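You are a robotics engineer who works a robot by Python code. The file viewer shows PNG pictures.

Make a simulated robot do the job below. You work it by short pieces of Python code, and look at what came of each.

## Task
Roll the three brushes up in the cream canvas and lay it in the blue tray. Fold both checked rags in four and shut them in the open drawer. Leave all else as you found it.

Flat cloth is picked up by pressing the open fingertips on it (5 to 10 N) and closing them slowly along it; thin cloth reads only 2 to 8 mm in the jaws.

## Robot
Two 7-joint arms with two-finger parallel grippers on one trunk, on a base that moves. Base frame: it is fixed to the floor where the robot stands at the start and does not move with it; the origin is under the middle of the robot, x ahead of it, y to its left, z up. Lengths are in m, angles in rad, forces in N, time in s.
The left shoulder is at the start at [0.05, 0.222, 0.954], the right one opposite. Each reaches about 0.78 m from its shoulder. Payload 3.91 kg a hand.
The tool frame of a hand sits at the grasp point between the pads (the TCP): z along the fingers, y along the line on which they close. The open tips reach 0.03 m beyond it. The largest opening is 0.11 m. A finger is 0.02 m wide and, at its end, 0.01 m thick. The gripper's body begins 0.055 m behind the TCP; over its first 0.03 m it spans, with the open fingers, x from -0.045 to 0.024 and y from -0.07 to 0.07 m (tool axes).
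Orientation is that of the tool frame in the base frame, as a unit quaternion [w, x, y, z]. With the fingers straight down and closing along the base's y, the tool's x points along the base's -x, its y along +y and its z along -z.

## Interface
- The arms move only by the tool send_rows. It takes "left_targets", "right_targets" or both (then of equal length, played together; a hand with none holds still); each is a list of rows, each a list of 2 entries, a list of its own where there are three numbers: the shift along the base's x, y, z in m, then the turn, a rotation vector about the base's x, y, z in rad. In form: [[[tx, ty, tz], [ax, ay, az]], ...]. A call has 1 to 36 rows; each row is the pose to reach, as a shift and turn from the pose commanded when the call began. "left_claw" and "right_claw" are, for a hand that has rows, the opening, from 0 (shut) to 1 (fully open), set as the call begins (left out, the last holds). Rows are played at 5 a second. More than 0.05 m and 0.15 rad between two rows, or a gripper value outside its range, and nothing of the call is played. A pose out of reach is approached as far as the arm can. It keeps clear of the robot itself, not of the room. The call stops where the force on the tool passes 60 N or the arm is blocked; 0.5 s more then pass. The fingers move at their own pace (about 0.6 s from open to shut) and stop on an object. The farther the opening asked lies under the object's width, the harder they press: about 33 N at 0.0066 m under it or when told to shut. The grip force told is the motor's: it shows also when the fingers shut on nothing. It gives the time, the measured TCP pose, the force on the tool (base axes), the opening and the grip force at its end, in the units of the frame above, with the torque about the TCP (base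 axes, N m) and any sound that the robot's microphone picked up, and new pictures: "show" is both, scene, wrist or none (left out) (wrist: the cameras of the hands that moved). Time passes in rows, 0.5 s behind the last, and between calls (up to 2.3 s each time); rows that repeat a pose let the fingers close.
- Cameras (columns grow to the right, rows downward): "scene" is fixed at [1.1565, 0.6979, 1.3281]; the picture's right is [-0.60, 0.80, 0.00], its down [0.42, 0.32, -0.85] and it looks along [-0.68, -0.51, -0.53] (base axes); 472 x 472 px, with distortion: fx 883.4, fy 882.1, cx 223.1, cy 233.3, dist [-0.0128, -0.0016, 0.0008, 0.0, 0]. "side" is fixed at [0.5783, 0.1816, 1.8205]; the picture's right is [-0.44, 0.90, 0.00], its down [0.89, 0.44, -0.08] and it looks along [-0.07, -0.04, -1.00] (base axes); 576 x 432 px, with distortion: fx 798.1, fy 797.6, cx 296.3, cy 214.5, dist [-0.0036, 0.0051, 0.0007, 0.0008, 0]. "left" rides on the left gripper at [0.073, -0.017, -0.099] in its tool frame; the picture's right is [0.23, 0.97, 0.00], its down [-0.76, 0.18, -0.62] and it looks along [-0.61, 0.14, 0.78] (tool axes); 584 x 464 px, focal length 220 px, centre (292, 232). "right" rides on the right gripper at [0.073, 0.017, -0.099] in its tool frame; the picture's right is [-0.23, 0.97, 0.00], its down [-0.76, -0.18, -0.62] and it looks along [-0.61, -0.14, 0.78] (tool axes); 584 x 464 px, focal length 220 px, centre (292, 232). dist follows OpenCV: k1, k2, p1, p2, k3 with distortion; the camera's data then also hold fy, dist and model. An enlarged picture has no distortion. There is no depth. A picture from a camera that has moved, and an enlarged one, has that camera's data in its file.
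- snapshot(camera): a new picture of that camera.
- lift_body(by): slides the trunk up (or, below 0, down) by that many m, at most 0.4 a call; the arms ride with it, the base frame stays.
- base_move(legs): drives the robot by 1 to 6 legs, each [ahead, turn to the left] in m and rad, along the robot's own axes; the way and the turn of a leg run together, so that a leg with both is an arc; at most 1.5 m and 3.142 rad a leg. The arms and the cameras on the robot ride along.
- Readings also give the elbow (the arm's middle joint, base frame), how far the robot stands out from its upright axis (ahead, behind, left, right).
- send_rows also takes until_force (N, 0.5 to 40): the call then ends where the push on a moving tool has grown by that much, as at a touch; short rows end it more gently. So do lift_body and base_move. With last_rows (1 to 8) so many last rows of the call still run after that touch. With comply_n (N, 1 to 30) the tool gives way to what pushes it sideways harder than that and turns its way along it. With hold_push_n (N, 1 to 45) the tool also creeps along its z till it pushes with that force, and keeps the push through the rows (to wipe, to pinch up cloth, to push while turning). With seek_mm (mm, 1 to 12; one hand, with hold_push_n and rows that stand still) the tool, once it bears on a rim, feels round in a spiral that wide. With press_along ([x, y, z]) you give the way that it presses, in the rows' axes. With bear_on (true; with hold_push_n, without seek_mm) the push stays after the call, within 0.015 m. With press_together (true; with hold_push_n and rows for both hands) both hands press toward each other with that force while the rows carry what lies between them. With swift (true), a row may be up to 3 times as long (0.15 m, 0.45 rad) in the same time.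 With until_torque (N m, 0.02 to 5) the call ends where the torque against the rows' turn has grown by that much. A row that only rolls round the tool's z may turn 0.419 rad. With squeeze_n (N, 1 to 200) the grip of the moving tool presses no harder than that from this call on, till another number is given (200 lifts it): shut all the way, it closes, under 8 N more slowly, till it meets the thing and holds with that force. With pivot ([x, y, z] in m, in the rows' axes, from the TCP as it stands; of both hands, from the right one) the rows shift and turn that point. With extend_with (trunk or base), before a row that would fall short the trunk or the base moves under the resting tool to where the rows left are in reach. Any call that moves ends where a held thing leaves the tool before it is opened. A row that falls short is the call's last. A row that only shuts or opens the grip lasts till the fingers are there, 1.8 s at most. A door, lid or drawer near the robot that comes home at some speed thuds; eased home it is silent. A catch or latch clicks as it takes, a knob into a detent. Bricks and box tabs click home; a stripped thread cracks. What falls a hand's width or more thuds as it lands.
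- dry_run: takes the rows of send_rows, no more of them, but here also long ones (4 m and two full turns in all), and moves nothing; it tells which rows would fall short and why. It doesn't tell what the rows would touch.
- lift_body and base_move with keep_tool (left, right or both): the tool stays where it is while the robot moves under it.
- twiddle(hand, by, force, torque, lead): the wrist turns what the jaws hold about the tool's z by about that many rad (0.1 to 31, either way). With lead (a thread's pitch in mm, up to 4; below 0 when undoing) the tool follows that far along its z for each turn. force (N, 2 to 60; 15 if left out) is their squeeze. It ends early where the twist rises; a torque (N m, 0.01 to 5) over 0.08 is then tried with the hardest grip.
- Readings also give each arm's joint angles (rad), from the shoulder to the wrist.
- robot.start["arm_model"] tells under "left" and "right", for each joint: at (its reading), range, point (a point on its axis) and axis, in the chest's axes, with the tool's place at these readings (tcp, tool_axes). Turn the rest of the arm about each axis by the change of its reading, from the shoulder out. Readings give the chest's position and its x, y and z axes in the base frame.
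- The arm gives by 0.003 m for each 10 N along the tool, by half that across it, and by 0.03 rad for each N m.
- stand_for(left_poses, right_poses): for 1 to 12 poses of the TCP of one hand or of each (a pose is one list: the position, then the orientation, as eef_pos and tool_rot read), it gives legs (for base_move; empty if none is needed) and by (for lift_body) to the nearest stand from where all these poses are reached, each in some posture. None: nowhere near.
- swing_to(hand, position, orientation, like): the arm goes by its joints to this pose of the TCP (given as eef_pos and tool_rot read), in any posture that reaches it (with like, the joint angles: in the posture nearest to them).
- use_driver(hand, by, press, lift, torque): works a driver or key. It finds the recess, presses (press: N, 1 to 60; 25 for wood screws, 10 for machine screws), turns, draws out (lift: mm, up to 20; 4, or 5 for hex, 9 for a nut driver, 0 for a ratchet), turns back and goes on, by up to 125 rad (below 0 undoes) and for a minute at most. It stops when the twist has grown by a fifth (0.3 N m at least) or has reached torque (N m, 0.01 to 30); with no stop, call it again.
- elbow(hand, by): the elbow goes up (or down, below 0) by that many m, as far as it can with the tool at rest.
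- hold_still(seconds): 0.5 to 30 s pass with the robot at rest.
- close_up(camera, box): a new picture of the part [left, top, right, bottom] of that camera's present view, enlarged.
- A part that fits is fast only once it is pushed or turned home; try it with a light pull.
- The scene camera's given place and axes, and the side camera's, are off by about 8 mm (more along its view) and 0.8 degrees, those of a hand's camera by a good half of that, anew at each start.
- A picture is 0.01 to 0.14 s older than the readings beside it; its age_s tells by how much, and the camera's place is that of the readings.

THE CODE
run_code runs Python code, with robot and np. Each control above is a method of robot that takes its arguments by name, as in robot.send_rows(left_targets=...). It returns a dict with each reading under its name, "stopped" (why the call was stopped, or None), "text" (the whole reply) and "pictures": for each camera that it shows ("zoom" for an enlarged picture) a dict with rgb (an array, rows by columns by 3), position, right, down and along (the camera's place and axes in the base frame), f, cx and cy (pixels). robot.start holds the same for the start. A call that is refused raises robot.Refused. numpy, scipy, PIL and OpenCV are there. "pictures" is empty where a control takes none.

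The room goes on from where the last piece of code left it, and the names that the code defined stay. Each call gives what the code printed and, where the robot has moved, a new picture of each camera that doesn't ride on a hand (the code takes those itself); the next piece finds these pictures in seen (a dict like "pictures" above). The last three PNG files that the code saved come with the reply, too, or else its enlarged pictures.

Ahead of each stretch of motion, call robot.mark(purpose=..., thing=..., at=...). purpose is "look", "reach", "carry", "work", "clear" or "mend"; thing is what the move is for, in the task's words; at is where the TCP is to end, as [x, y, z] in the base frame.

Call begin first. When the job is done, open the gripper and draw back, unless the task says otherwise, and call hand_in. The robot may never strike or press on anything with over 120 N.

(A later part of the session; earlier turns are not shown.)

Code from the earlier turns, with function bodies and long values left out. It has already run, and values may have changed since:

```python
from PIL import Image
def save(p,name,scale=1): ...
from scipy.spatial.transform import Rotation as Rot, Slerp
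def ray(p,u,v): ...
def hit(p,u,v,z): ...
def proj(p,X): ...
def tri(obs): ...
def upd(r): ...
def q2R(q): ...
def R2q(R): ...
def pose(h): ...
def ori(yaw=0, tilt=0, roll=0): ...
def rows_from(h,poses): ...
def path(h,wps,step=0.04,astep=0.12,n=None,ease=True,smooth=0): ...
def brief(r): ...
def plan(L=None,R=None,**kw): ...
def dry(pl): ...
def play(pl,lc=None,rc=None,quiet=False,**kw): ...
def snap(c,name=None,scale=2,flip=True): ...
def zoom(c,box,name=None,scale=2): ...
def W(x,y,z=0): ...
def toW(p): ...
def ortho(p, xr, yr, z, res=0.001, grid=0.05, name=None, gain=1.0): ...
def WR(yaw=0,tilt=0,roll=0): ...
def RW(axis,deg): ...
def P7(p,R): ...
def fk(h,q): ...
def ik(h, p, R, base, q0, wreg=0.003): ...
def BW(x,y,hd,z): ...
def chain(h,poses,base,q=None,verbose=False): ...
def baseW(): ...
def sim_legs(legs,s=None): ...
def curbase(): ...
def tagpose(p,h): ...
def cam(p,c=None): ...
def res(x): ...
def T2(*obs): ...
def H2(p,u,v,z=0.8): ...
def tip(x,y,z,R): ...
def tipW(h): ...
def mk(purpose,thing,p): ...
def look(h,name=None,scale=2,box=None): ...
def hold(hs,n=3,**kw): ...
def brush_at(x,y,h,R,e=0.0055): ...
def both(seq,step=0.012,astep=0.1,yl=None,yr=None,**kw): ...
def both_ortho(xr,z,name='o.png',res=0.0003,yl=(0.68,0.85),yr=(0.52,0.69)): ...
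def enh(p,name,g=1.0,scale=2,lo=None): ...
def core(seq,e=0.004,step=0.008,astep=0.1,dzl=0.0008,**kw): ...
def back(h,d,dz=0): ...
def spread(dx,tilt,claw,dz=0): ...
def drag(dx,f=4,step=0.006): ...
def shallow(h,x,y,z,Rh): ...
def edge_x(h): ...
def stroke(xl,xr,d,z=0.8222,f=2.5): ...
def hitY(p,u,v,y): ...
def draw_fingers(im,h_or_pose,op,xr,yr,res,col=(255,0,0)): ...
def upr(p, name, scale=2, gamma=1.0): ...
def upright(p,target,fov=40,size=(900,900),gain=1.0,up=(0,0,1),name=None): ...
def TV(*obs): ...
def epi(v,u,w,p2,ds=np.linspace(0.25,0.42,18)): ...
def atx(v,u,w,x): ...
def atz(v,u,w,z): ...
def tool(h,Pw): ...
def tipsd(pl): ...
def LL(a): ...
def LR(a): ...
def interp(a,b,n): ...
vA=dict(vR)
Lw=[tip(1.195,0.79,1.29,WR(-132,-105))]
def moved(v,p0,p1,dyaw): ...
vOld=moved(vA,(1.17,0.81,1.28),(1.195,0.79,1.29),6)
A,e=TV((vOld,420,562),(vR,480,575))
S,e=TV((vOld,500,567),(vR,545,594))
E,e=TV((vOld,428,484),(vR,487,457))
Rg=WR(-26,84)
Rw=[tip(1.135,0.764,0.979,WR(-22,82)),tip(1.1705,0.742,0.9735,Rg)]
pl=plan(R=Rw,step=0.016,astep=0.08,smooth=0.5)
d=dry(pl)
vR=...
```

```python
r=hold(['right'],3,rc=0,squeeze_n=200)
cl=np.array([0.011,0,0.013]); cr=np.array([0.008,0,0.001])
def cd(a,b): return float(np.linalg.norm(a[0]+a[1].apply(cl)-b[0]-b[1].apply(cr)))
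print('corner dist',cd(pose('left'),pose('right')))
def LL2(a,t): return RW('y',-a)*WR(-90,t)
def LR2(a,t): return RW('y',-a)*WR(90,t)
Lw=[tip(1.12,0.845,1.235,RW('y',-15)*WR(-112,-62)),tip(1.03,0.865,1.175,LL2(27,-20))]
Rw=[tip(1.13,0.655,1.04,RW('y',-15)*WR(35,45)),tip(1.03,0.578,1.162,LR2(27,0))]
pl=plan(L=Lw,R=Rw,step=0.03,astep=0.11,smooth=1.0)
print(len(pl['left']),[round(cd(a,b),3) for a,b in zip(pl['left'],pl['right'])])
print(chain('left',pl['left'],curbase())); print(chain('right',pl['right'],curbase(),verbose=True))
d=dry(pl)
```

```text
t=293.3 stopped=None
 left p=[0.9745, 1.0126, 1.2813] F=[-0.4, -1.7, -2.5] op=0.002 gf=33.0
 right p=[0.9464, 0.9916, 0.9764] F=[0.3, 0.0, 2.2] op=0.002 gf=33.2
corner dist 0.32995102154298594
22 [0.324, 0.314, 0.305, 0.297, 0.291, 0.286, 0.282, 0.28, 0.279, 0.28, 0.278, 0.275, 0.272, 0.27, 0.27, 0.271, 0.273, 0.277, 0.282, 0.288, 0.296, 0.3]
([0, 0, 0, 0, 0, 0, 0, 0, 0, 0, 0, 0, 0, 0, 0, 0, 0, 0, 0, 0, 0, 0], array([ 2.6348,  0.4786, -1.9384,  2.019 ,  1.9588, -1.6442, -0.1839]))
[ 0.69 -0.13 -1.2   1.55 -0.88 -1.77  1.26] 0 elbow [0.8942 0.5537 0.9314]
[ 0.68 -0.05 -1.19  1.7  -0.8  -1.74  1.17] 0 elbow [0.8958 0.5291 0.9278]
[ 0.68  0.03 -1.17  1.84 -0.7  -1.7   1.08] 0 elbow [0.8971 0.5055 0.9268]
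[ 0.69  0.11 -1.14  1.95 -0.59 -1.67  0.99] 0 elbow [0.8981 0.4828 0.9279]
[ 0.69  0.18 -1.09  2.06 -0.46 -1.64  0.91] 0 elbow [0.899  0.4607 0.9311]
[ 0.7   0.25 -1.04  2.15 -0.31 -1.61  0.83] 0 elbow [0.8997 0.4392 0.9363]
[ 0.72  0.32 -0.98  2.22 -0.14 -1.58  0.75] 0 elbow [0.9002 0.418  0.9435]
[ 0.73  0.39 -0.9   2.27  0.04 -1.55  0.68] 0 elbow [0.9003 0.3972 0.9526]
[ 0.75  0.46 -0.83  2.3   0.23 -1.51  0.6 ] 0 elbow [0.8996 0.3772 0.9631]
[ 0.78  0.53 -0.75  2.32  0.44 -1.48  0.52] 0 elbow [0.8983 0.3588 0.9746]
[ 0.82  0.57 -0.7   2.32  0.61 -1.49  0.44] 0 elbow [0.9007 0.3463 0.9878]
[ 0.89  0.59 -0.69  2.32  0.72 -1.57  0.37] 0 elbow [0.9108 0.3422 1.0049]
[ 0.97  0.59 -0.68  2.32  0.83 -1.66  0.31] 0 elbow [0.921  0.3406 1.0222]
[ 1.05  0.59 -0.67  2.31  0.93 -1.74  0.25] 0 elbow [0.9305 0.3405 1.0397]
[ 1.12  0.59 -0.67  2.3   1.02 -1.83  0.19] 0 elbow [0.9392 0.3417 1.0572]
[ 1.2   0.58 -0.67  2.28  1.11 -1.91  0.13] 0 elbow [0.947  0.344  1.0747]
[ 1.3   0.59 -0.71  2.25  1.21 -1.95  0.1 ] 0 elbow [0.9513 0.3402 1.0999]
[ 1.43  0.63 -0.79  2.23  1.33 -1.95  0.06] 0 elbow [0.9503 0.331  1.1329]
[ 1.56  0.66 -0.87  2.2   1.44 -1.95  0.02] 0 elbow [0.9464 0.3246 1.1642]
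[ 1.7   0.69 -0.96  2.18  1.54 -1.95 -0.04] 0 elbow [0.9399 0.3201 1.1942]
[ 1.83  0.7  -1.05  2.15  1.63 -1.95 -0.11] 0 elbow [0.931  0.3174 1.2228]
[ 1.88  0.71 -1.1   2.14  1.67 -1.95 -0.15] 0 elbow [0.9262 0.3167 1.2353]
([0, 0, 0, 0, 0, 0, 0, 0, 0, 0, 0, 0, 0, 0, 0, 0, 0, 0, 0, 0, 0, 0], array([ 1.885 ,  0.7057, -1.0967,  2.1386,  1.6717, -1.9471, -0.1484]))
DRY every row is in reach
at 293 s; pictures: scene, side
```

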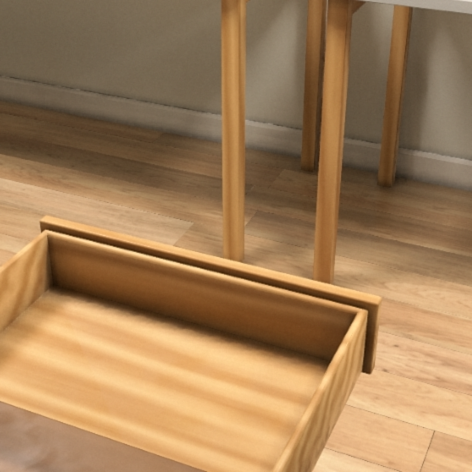

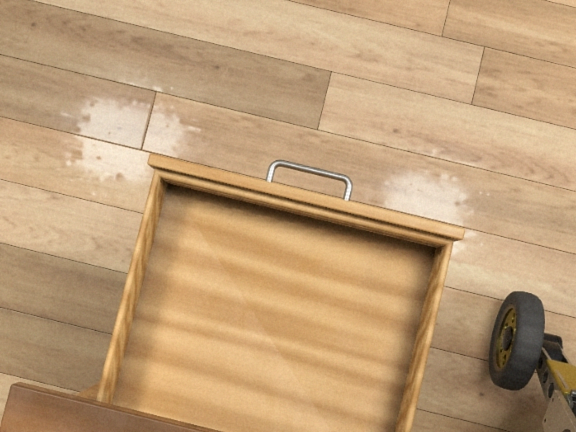

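```python
Lw=[tip(1.11,0.85,1.23,RW('y',-15)*WR(-112,-62)),tip(0.995,0.872,1.15,LL2(25,-15))]
Rw=[tip(1.12,0.645,1.035,RW('y',-15)*WR(35,45)),tip(0.995,0.565,1.137,LR2(25,0))]
pl=plan(L=Lw,R=Rw,step=0.03,astep=0.11,smooth=1.0)
print(len(pl['left']),[round(cd(a,b),3) for a,b in zip(pl['left'],pl['right'])])
print(chain('left',pl['left'],curbase())); print(chain('right',pl['right'],curbase()))
d=dry(pl)
if 'every row' in d['text']:
    mk('work','yellow checked rag',Lw[-1][0]); r=play(pl)
    L0=look('left','l0.png'); R0=look('right'); enh(R0,'r0.png',0.75)
```

```text
22 [0.324, 0.314, 0.305, 0.298, 0.293, 0.289, 0.286, 0.286, 0.287, 0.288, 0.289, 0.287, 0.285, 0.285, 0.286, 0.288, 0.292, 0.296, 0.302, 0.309, 0.317, 0.321]
([0, 0, 0, 0, 0, 0, 0, 0, 0, 0, 0, 0, 0, 0, 0, 0, 0, 0, 0, 0, 0, 0], array([ 2.6595,  0.5922, -1.9198,  2.1893,  2.0065, -1.5743, -0.126 ]))
([0, 0, 0, 0, 0, 0, 0, 0, 0, 0, 0, 0, 0, 0, 0, 0, 0, 0, 0, 0, 0, 0], array([ 1.8423,  0.7768, -1.0555,  2.2869,  1.7494, -1.9471, -0.0583]))
DRY every row is in reach
t=298.2 stopped=None
 left p=[0.7653, 1.0609, 1.1767] F=[0.8, -0.5, -1.7] op=0.002 gf=33.2
 right p=[0.8315, 0.7697, 1.1645] F=[-0.2, -0.7, 0.4] op=0.002 gf=33.1
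at 299 s; pictures: scene, side, l0.png, r0.png
```

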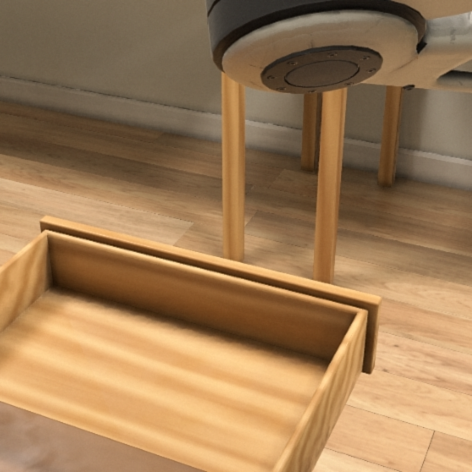

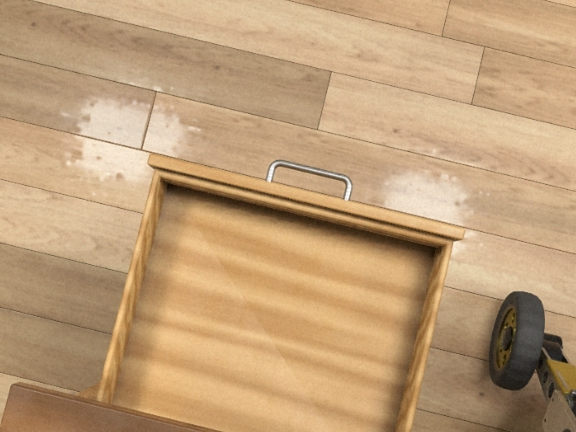

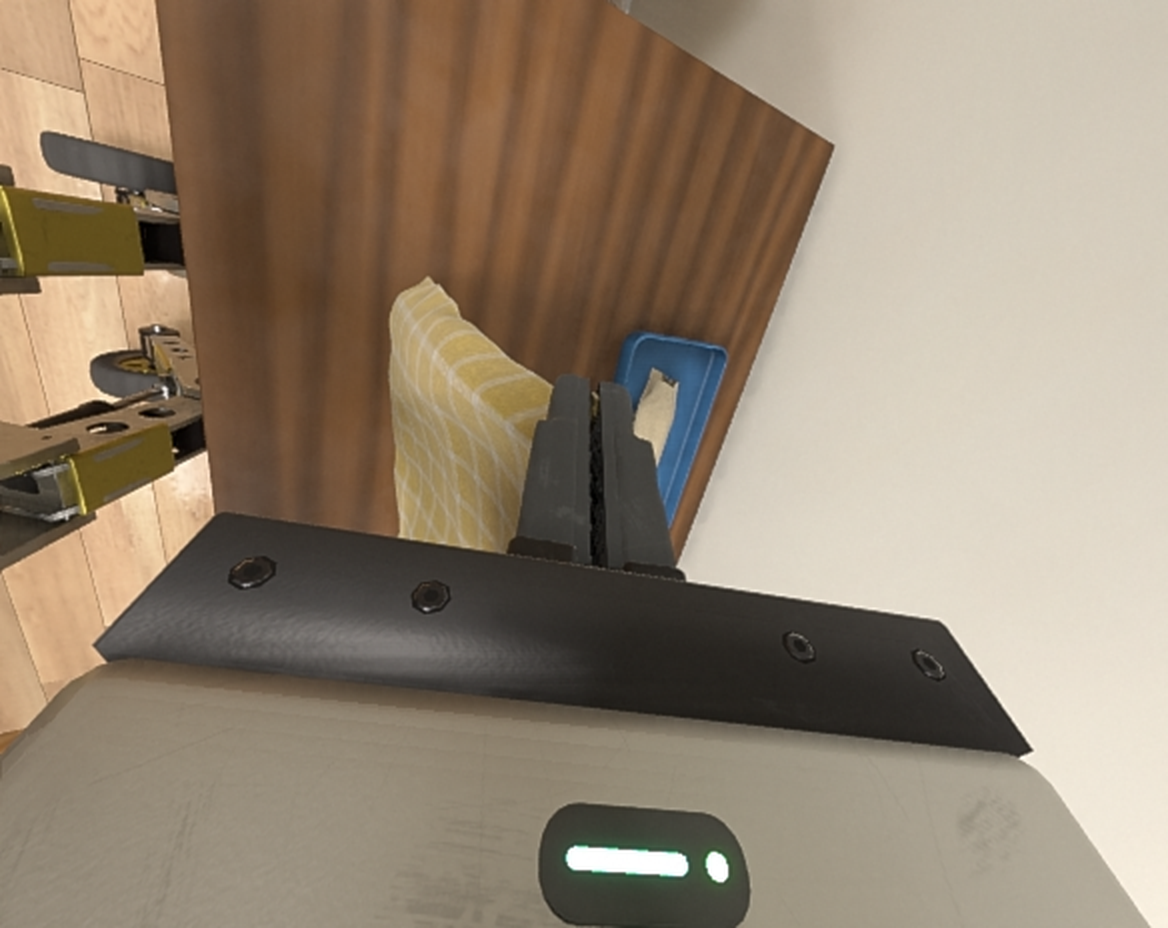

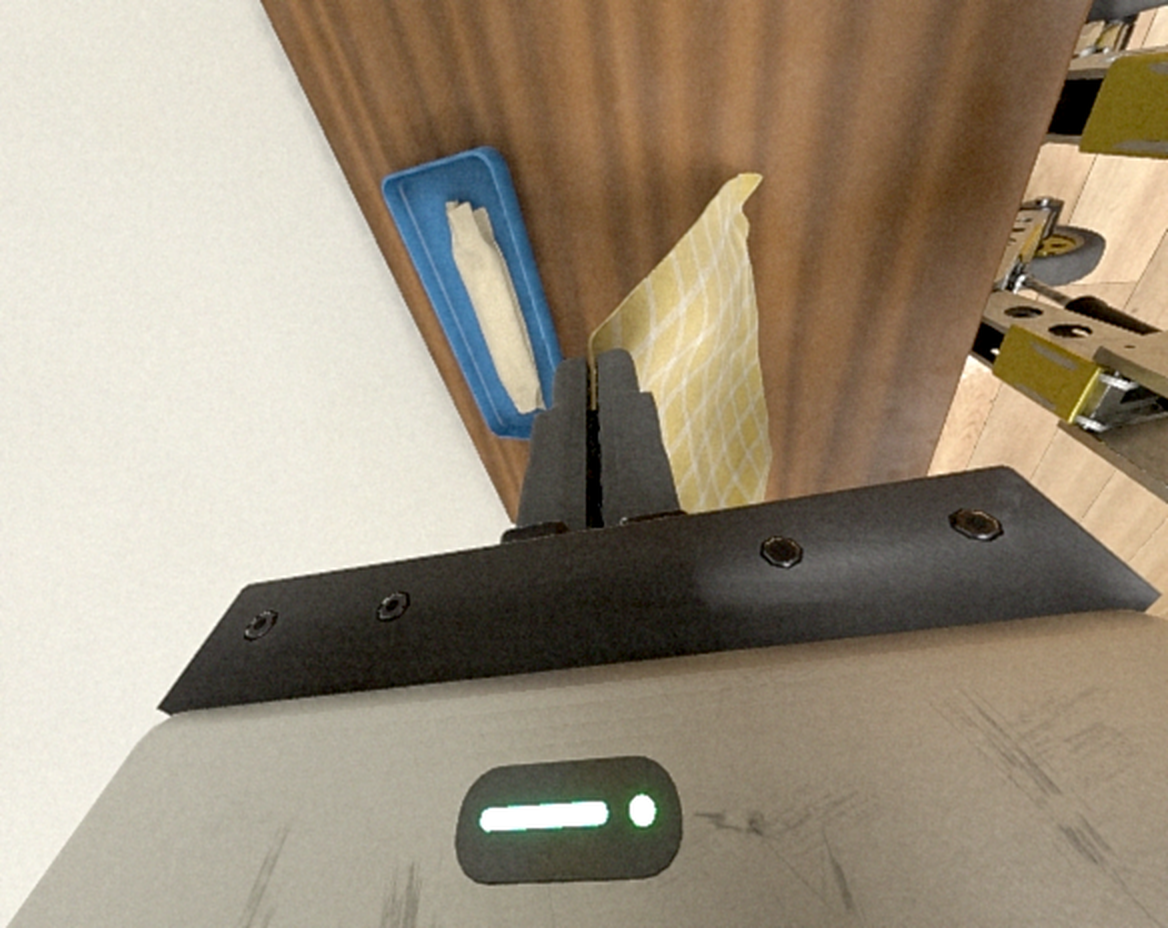

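```python
print(H2(L0,430,278,0.835),H2(R0,762,177,0.835))
Lw=[tip(1.025,0.872,1.124,LL2(24,-15)),tip(1.095,0.872,1.094,LL2(20,-15)),tip(1.20,0.872,0.975,LL2(12,-15))]
Rw=[tip(1.025,0.565,1.110,LR2(24,0)),tip(1.095,0.565,1.080,LR2(20,0)),tip(1.20,0.565,0.961,LR2(12,0))]
pl=plan(L=Lw,R=Rw,step=0.018,astep=0.10,smooth=0.6)
print(len(pl['left']),chain('left',pl['left'],curbase()),chain('right',pl['right'],curbase()))
d=dry(pl)
if 'every row' in d['text']:
    mk('work','yellow checked rag',Lw[-1][0]); r=play(pl)
    L0=look('left','l0.png'); R0=look('right'); enh(R0,'r0.png',0.75)
    xr=(0.94,1.26)
    a=ortho(cam(L0),xr,(0.70,0.92),0.802,0.0004,0.02); b_=ortho(cam(R0),xr,(0.50,0.72),0.802,0.0004,0.02,gain=1.4)
    Image.fromarray(np.hstack([a,b_])).save('o.png')
```

```text
[0.9977 0.8784 0.835 ] [0.9907 0.5668 0.835 ]
17 ([0, 0, 0, 0, 0, 0, 0, 0, 0, 0, 0, 0, 0, 0, 0, 0, 0], array([ 2.02  ,  0.3147, -2.1695,  1.4193,  1.7541, -1.326 , -0.5616])) ([0, 0, 0, 0, 0, 0, 0, 0, 0, 0, 0, 0, 0, 0, 0, 0, 0], array([ 1.4756,  0.5675, -1.3542,  1.4938,  1.3122, -1.5985, -0.6773]))
DRY every row is in reach
t=303.6 stopped=None
 left p=[0.971, 1.1091, 1.0027] F=[-0.2, 0.7, 0.3] op=0.002 gf=33.0
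 right p=[1.0376, 0.8182, 0.9893] F=[0.5, -0.6, 1.8] op=0.002 gf=32.9
at 304 s; pictures: scene, side, l0.png, r0.png, o.png
```

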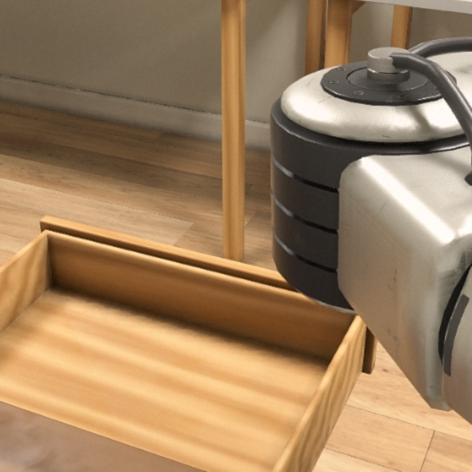

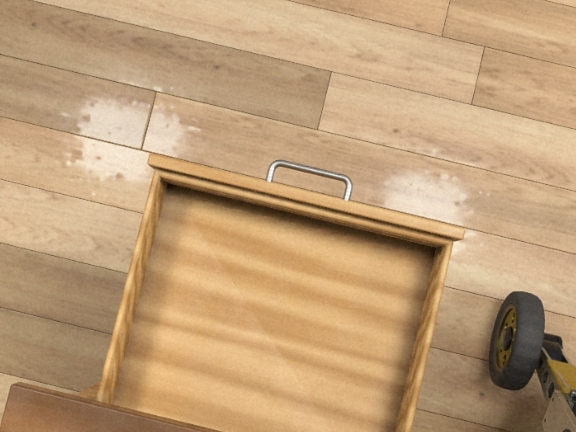

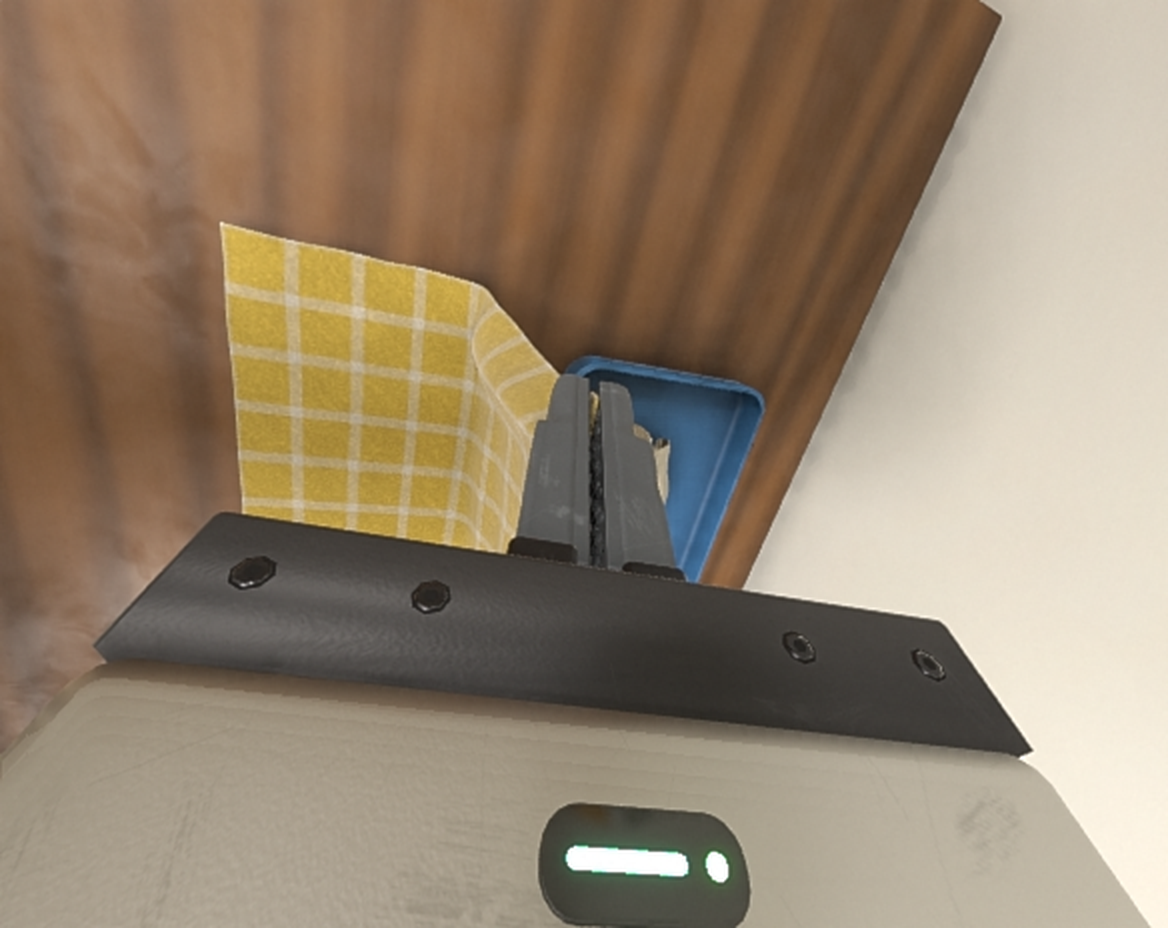

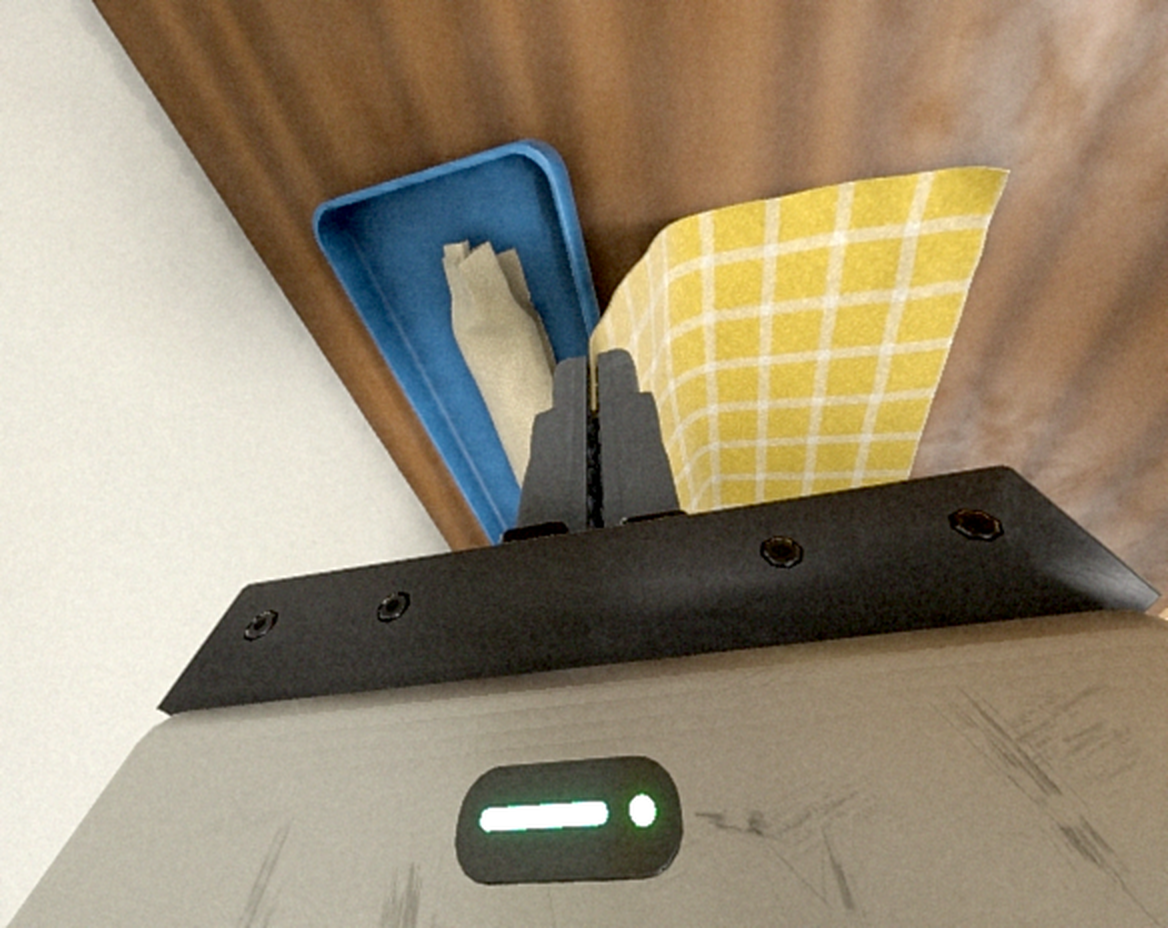

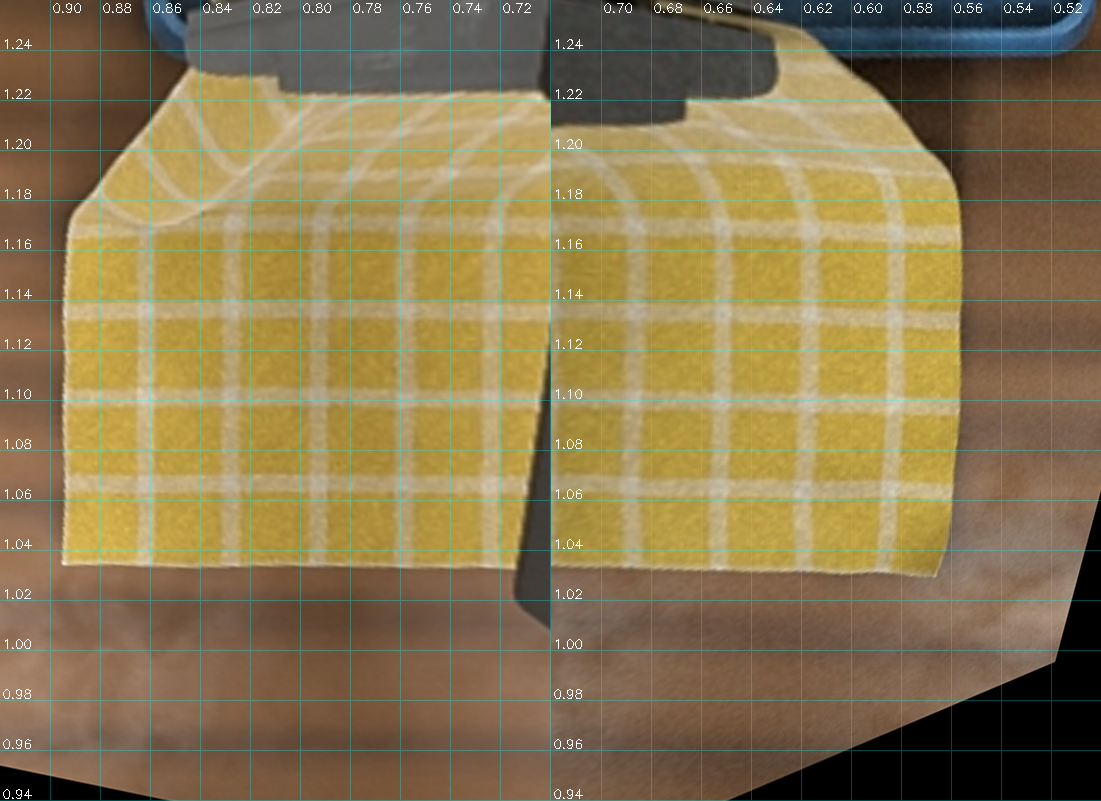

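```python
Lw=[tip(1.16,0.878,0.935,LL2(18,-15)),tip(1.095,0.883,0.872,LL2(26,-13)),tip(1.049,0.884,0.816,LL2(30,-12))]
Rw=[tip(1.163,0.570,0.922,LR2(20,0)),tip(1.102,0.574,0.864,LR2(30,0)),tip(1.058,0.575,0.815,LR2(36,0))]
pl=plan(L=Lw,R=Rw,step=0.018,astep=0.10,smooth=0.6)
print(len(pl['left']),[round(cd(a,b),3) for a,b in zip(pl['left'],pl['right'])])
def lowest(P,op=0.002):
    p,R=P; pts=[(a,b,-0.055) for a in(-.045,.024) for b in(-.07,.07)]+[(a,s*(op/2+0.01),0.028) for a in(-.01,.01) for s in(-1,1)]+[(0.095,b,-0.10) for b in(-.04,.04)]
    z=[(p+R.apply(q))[2] for q in pts]; return round(min(z[:4]),3),round(min(z[4:8]),3),round(min(z[8:]),3)
print(lowest(Lw[-1],0.016),lowest(Rw[-1],0.016))
d=dry(pl)
if 'every row' in d['text']:
    mk('work','yellow checked rag',Lw[-1][0]); r=play(pl)
    L0=look('left','l0.png',box=[200,110,440,290]); R0=look('right',None,box=[180,100,420,280]); enh(R0,'r0.png',0.75)
    a=ortho(cam(L0),xr,(0.70,0.92),0.803,0.0004,0.02); b_=ortho(cam(R0),xr,(0.50,0.72),0.803,0.0004,0.02,gain=1.4)
    Image.fromarray(np.hstack([a,b_])).save('o.png')
```

```text
14 [0.321, 0.321, 0.322, 0.322, 0.323, 0.323, 0.323, 0.324, 0.324, 0.324, 0.324, 0.324, 0.324, 0.324]
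(np.float64(0.845), np.float64(0.807), np.float64(0.923)) (np.float64(0.843), np.float64(0.806), np.float64(0.897))
DRY every row is in reach
t=307.3 stopped=None
 left p=[0.812, 1.0869, 0.8425] F=[-1.4, 1.1, 0.1] op=0.002 gf=32.8
 right p=[0.8856, 0.7927, 0.8396] F=[1.1, -0.2, 0.9] op=0.002 gf=33.3
at 307 s; pictures: scene, side, l0.png, r0.png, o.png
```

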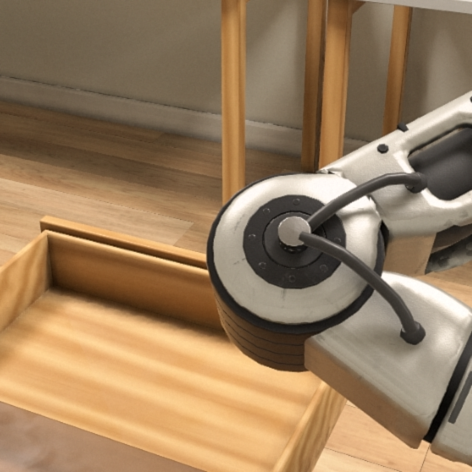

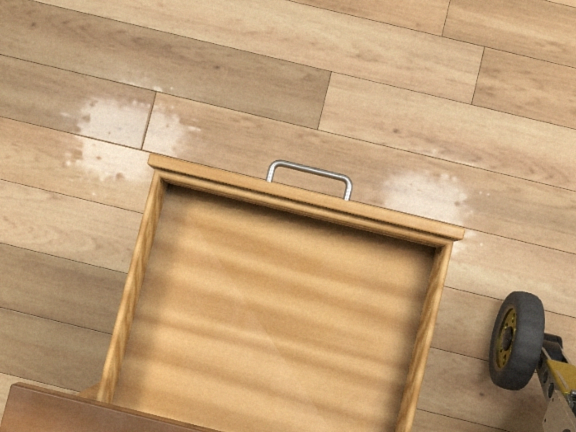

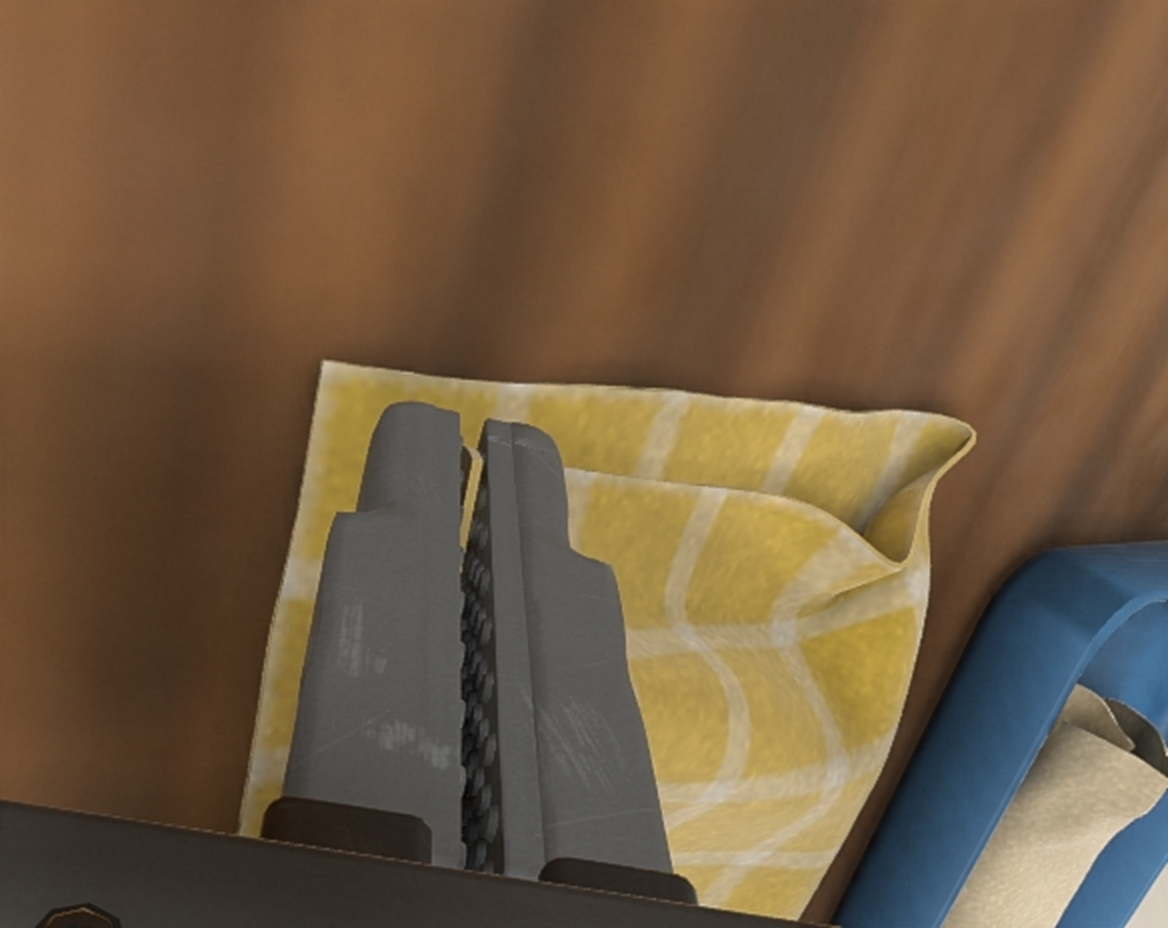

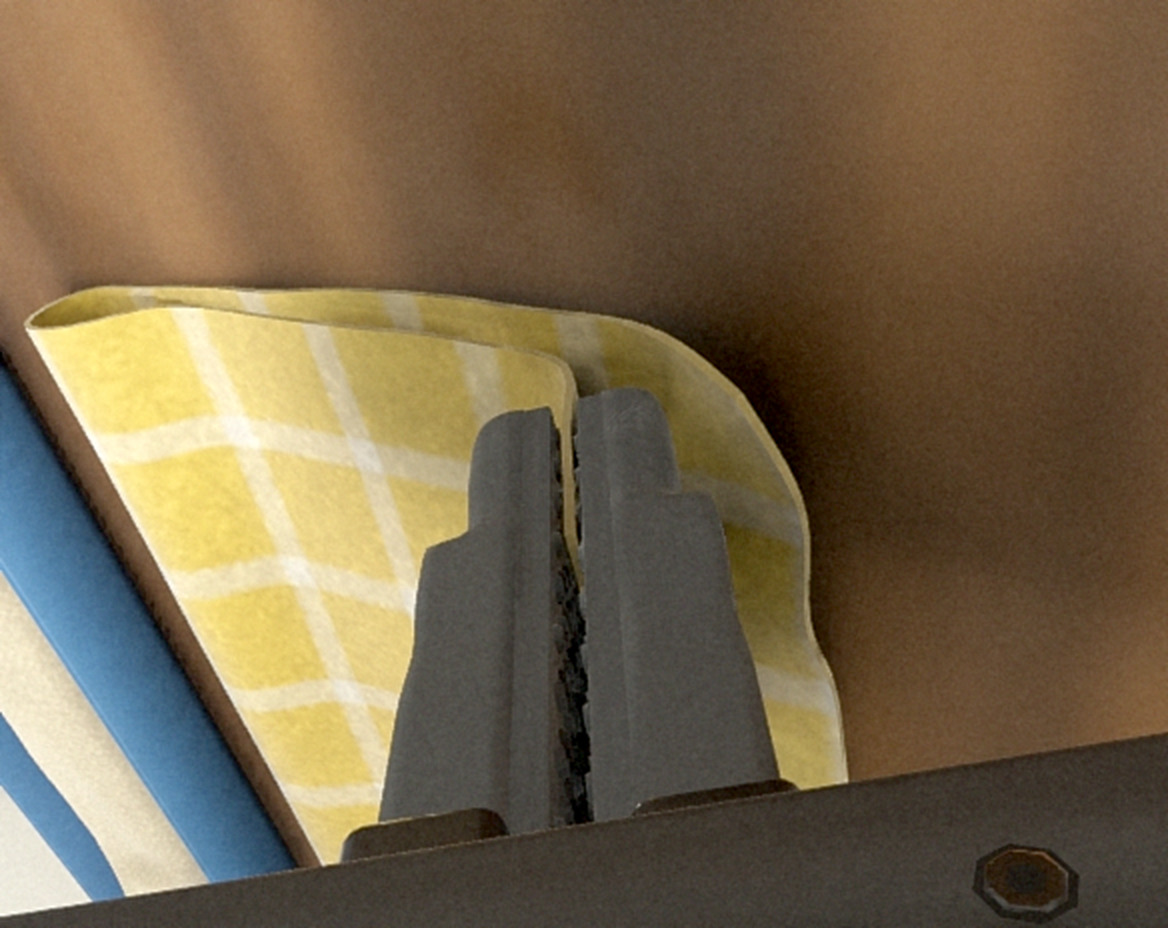

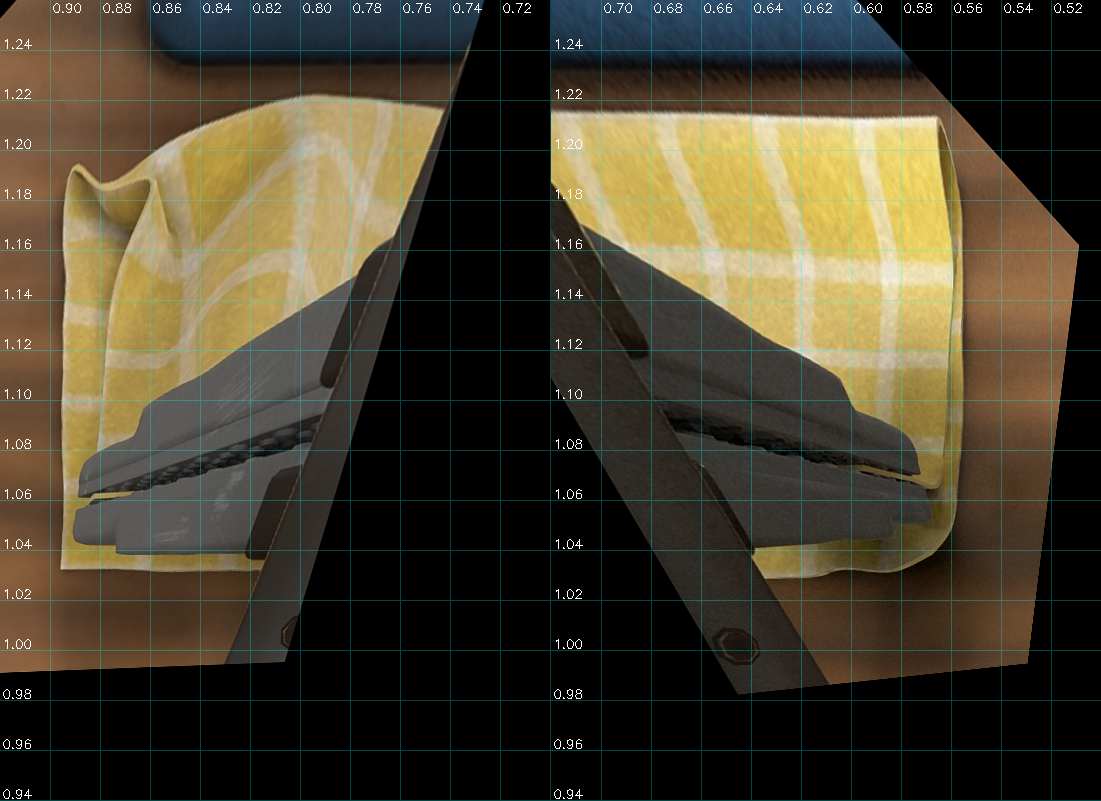

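```python
Lw=[tip(1.040,0.8925,0.818,LL2(28,-32))]
print(lowest(Lw[-1],0.016),cd(Lw[-1],pose('right')))
pl=plan(L=Lw,step=0.01,astep=0.08)
print(chain('left',pl['left'],curbase()))
d=dry(pl)
if 'every row' in d['text']:
    mk('work','yellow checked rag',Lw[-1][0]); r=play(pl)
    L0=look('left','l0.png',box=[200,110,440,290])
    a=ortho(cam(L0),xr,(0.70,0.92),0.803,0.0004,0.02,name='o.png')
```

```text
(np.float64(0.828), np.float64(0.806), np.float64(0.941)) 0.3260138305528638
([0, 0, 0, 0, 0, 0], array([ 1.5576,  0.3117, -2.1915,  2.0273,  0.9845, -1.7031,  0.4412]))
DRY every row is in reach
t=308.9 stopped=None
 left p=[0.8067, 1.0844, 0.8399] F=[-1.3, -0.9, -0.8] op=0.002 gf=32.5
 right p=[0.8858, 0.7927, 0.8399] F=[1.1, -0.4, 0.9] op=0.002 gf=32.5
at 309 s; pictures: scene, side, l0.png, o.png
```

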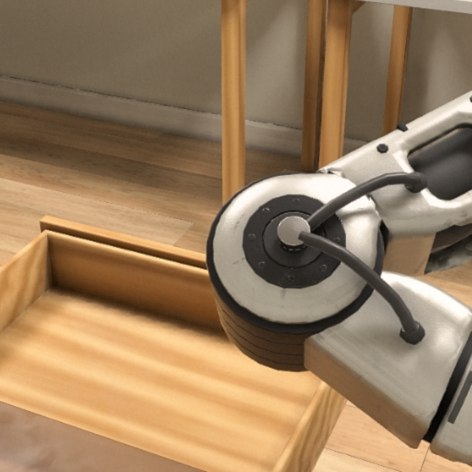

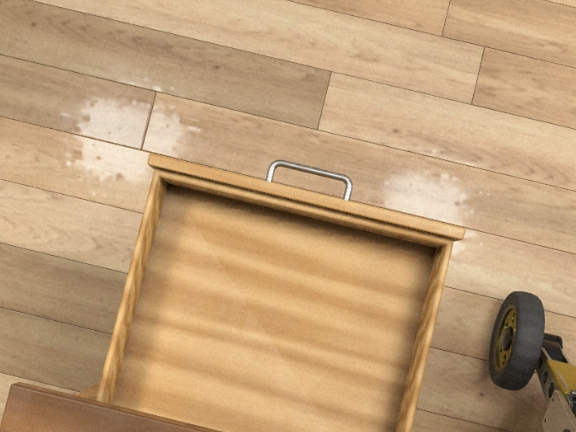

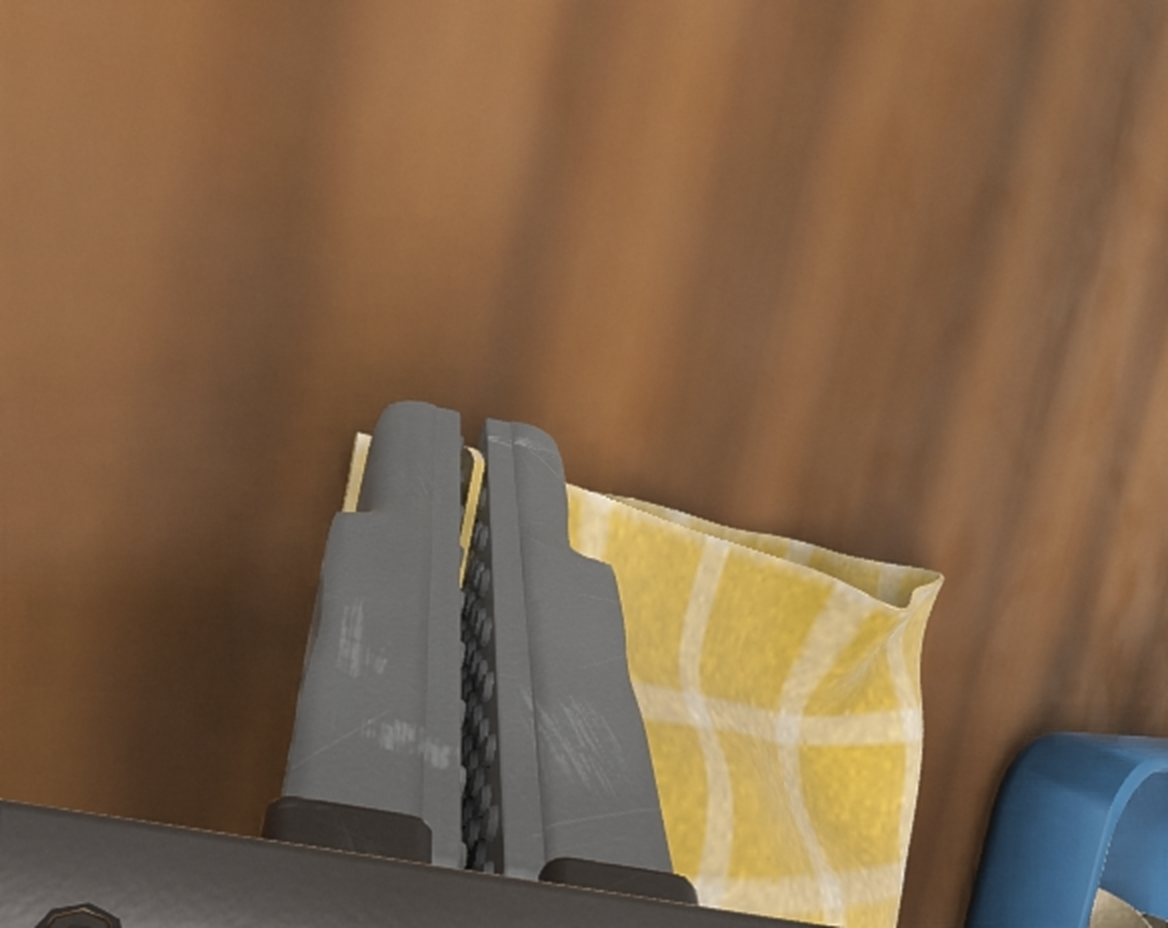

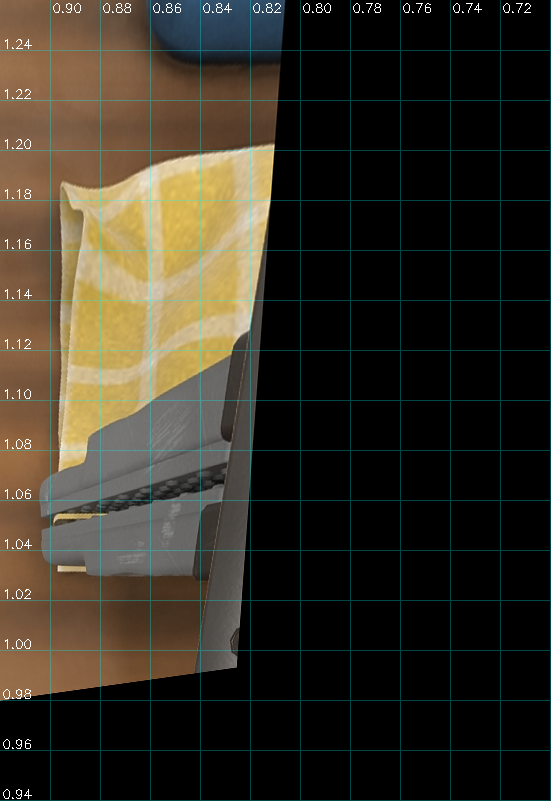

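```python
mk('clear','yellow checked rag',back('right',0.04,0.004)[0])
bl=back('left',0.028,0.006); br=back('right',0.04,0.004)
pl={'left':[pose('left')]+path('left',[bl],n=3,ease=False),'right':[pose('right')]+path('right',[br],n=3,ease=False)}
r=play(pl,lc=0.016/0.11,rc=0.016/0.11,squeeze_n=200,quiet=True)
Lw=[tip(1.06,0.88,0.885,RW('y',-15)*WR(-105,-15)),tip(1.145,0.80,0.90,WR(-160,5))]
Rw=[tip(1.035,0.60,0.885,RW('y',-22)*WR(65,0)),tip(1.045,0.70,0.89,WR(8,14))]
pl=plan(L=Lw,R=Rw,step=0.03,astep=0.12,smooth=1.0)
print(len(pl['left']),chain('left',pl['left'],curbase()),chain('right',pl['right'],curbase()))
d=dry(pl)
if 'every row' in d['text']:
    mk('reach','yellow checked rag',tip(1.055,0.728,0.803,WR(0))[0]); r=play(pl,lc=0.048/0.11,rc=0.048/0.11)
    L0=look('left','l0.png'); R0=look('right'); enh(R0,'r0.png',0.8)
    xr=(0.98,1.24)
    a=ortho(cam(L0),xr,(0.52,0.94),0.804,0.0004,0.02); b_=ortho(cam(R0),xr,(0.52,0.94),0.804,0.0004,0.02,gain=1.4)
    Image.fromarray(np.vstack([a,b_])).save('o.png')
```

```text
15 ([0, 0, 0, 0, 0, 0, 0, 0, 0, 0, 0, 0, 0, 0, 0], array([ 1.6416,  0.3718, -1.7955,  1.364 ,  1.7635, -1.4124, -1.8309])) ([0, 0, 0, 0, 0, 0, 0, 0, 0, 0, 0, 0, 0, 0, 0], array([ 1.1184,  0.3427, -1.2858,  1.9877,  0.9733, -1.7927,  1.3333]))
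DRY every row is in reach
t=314.0 stopped=None
 left p=[0.939, 1.0364, 0.9299] F=[-1.1, -1.0, -1.2] op=0.0479 gf=0.1
 right p=[0.8557, 0.9136, 0.9197] F=[0.4, -0.4, 1.1] op=0.0479 gf=0.2
at 314 s; pictures: scene, side, l0.png, r0.png, o.png
```

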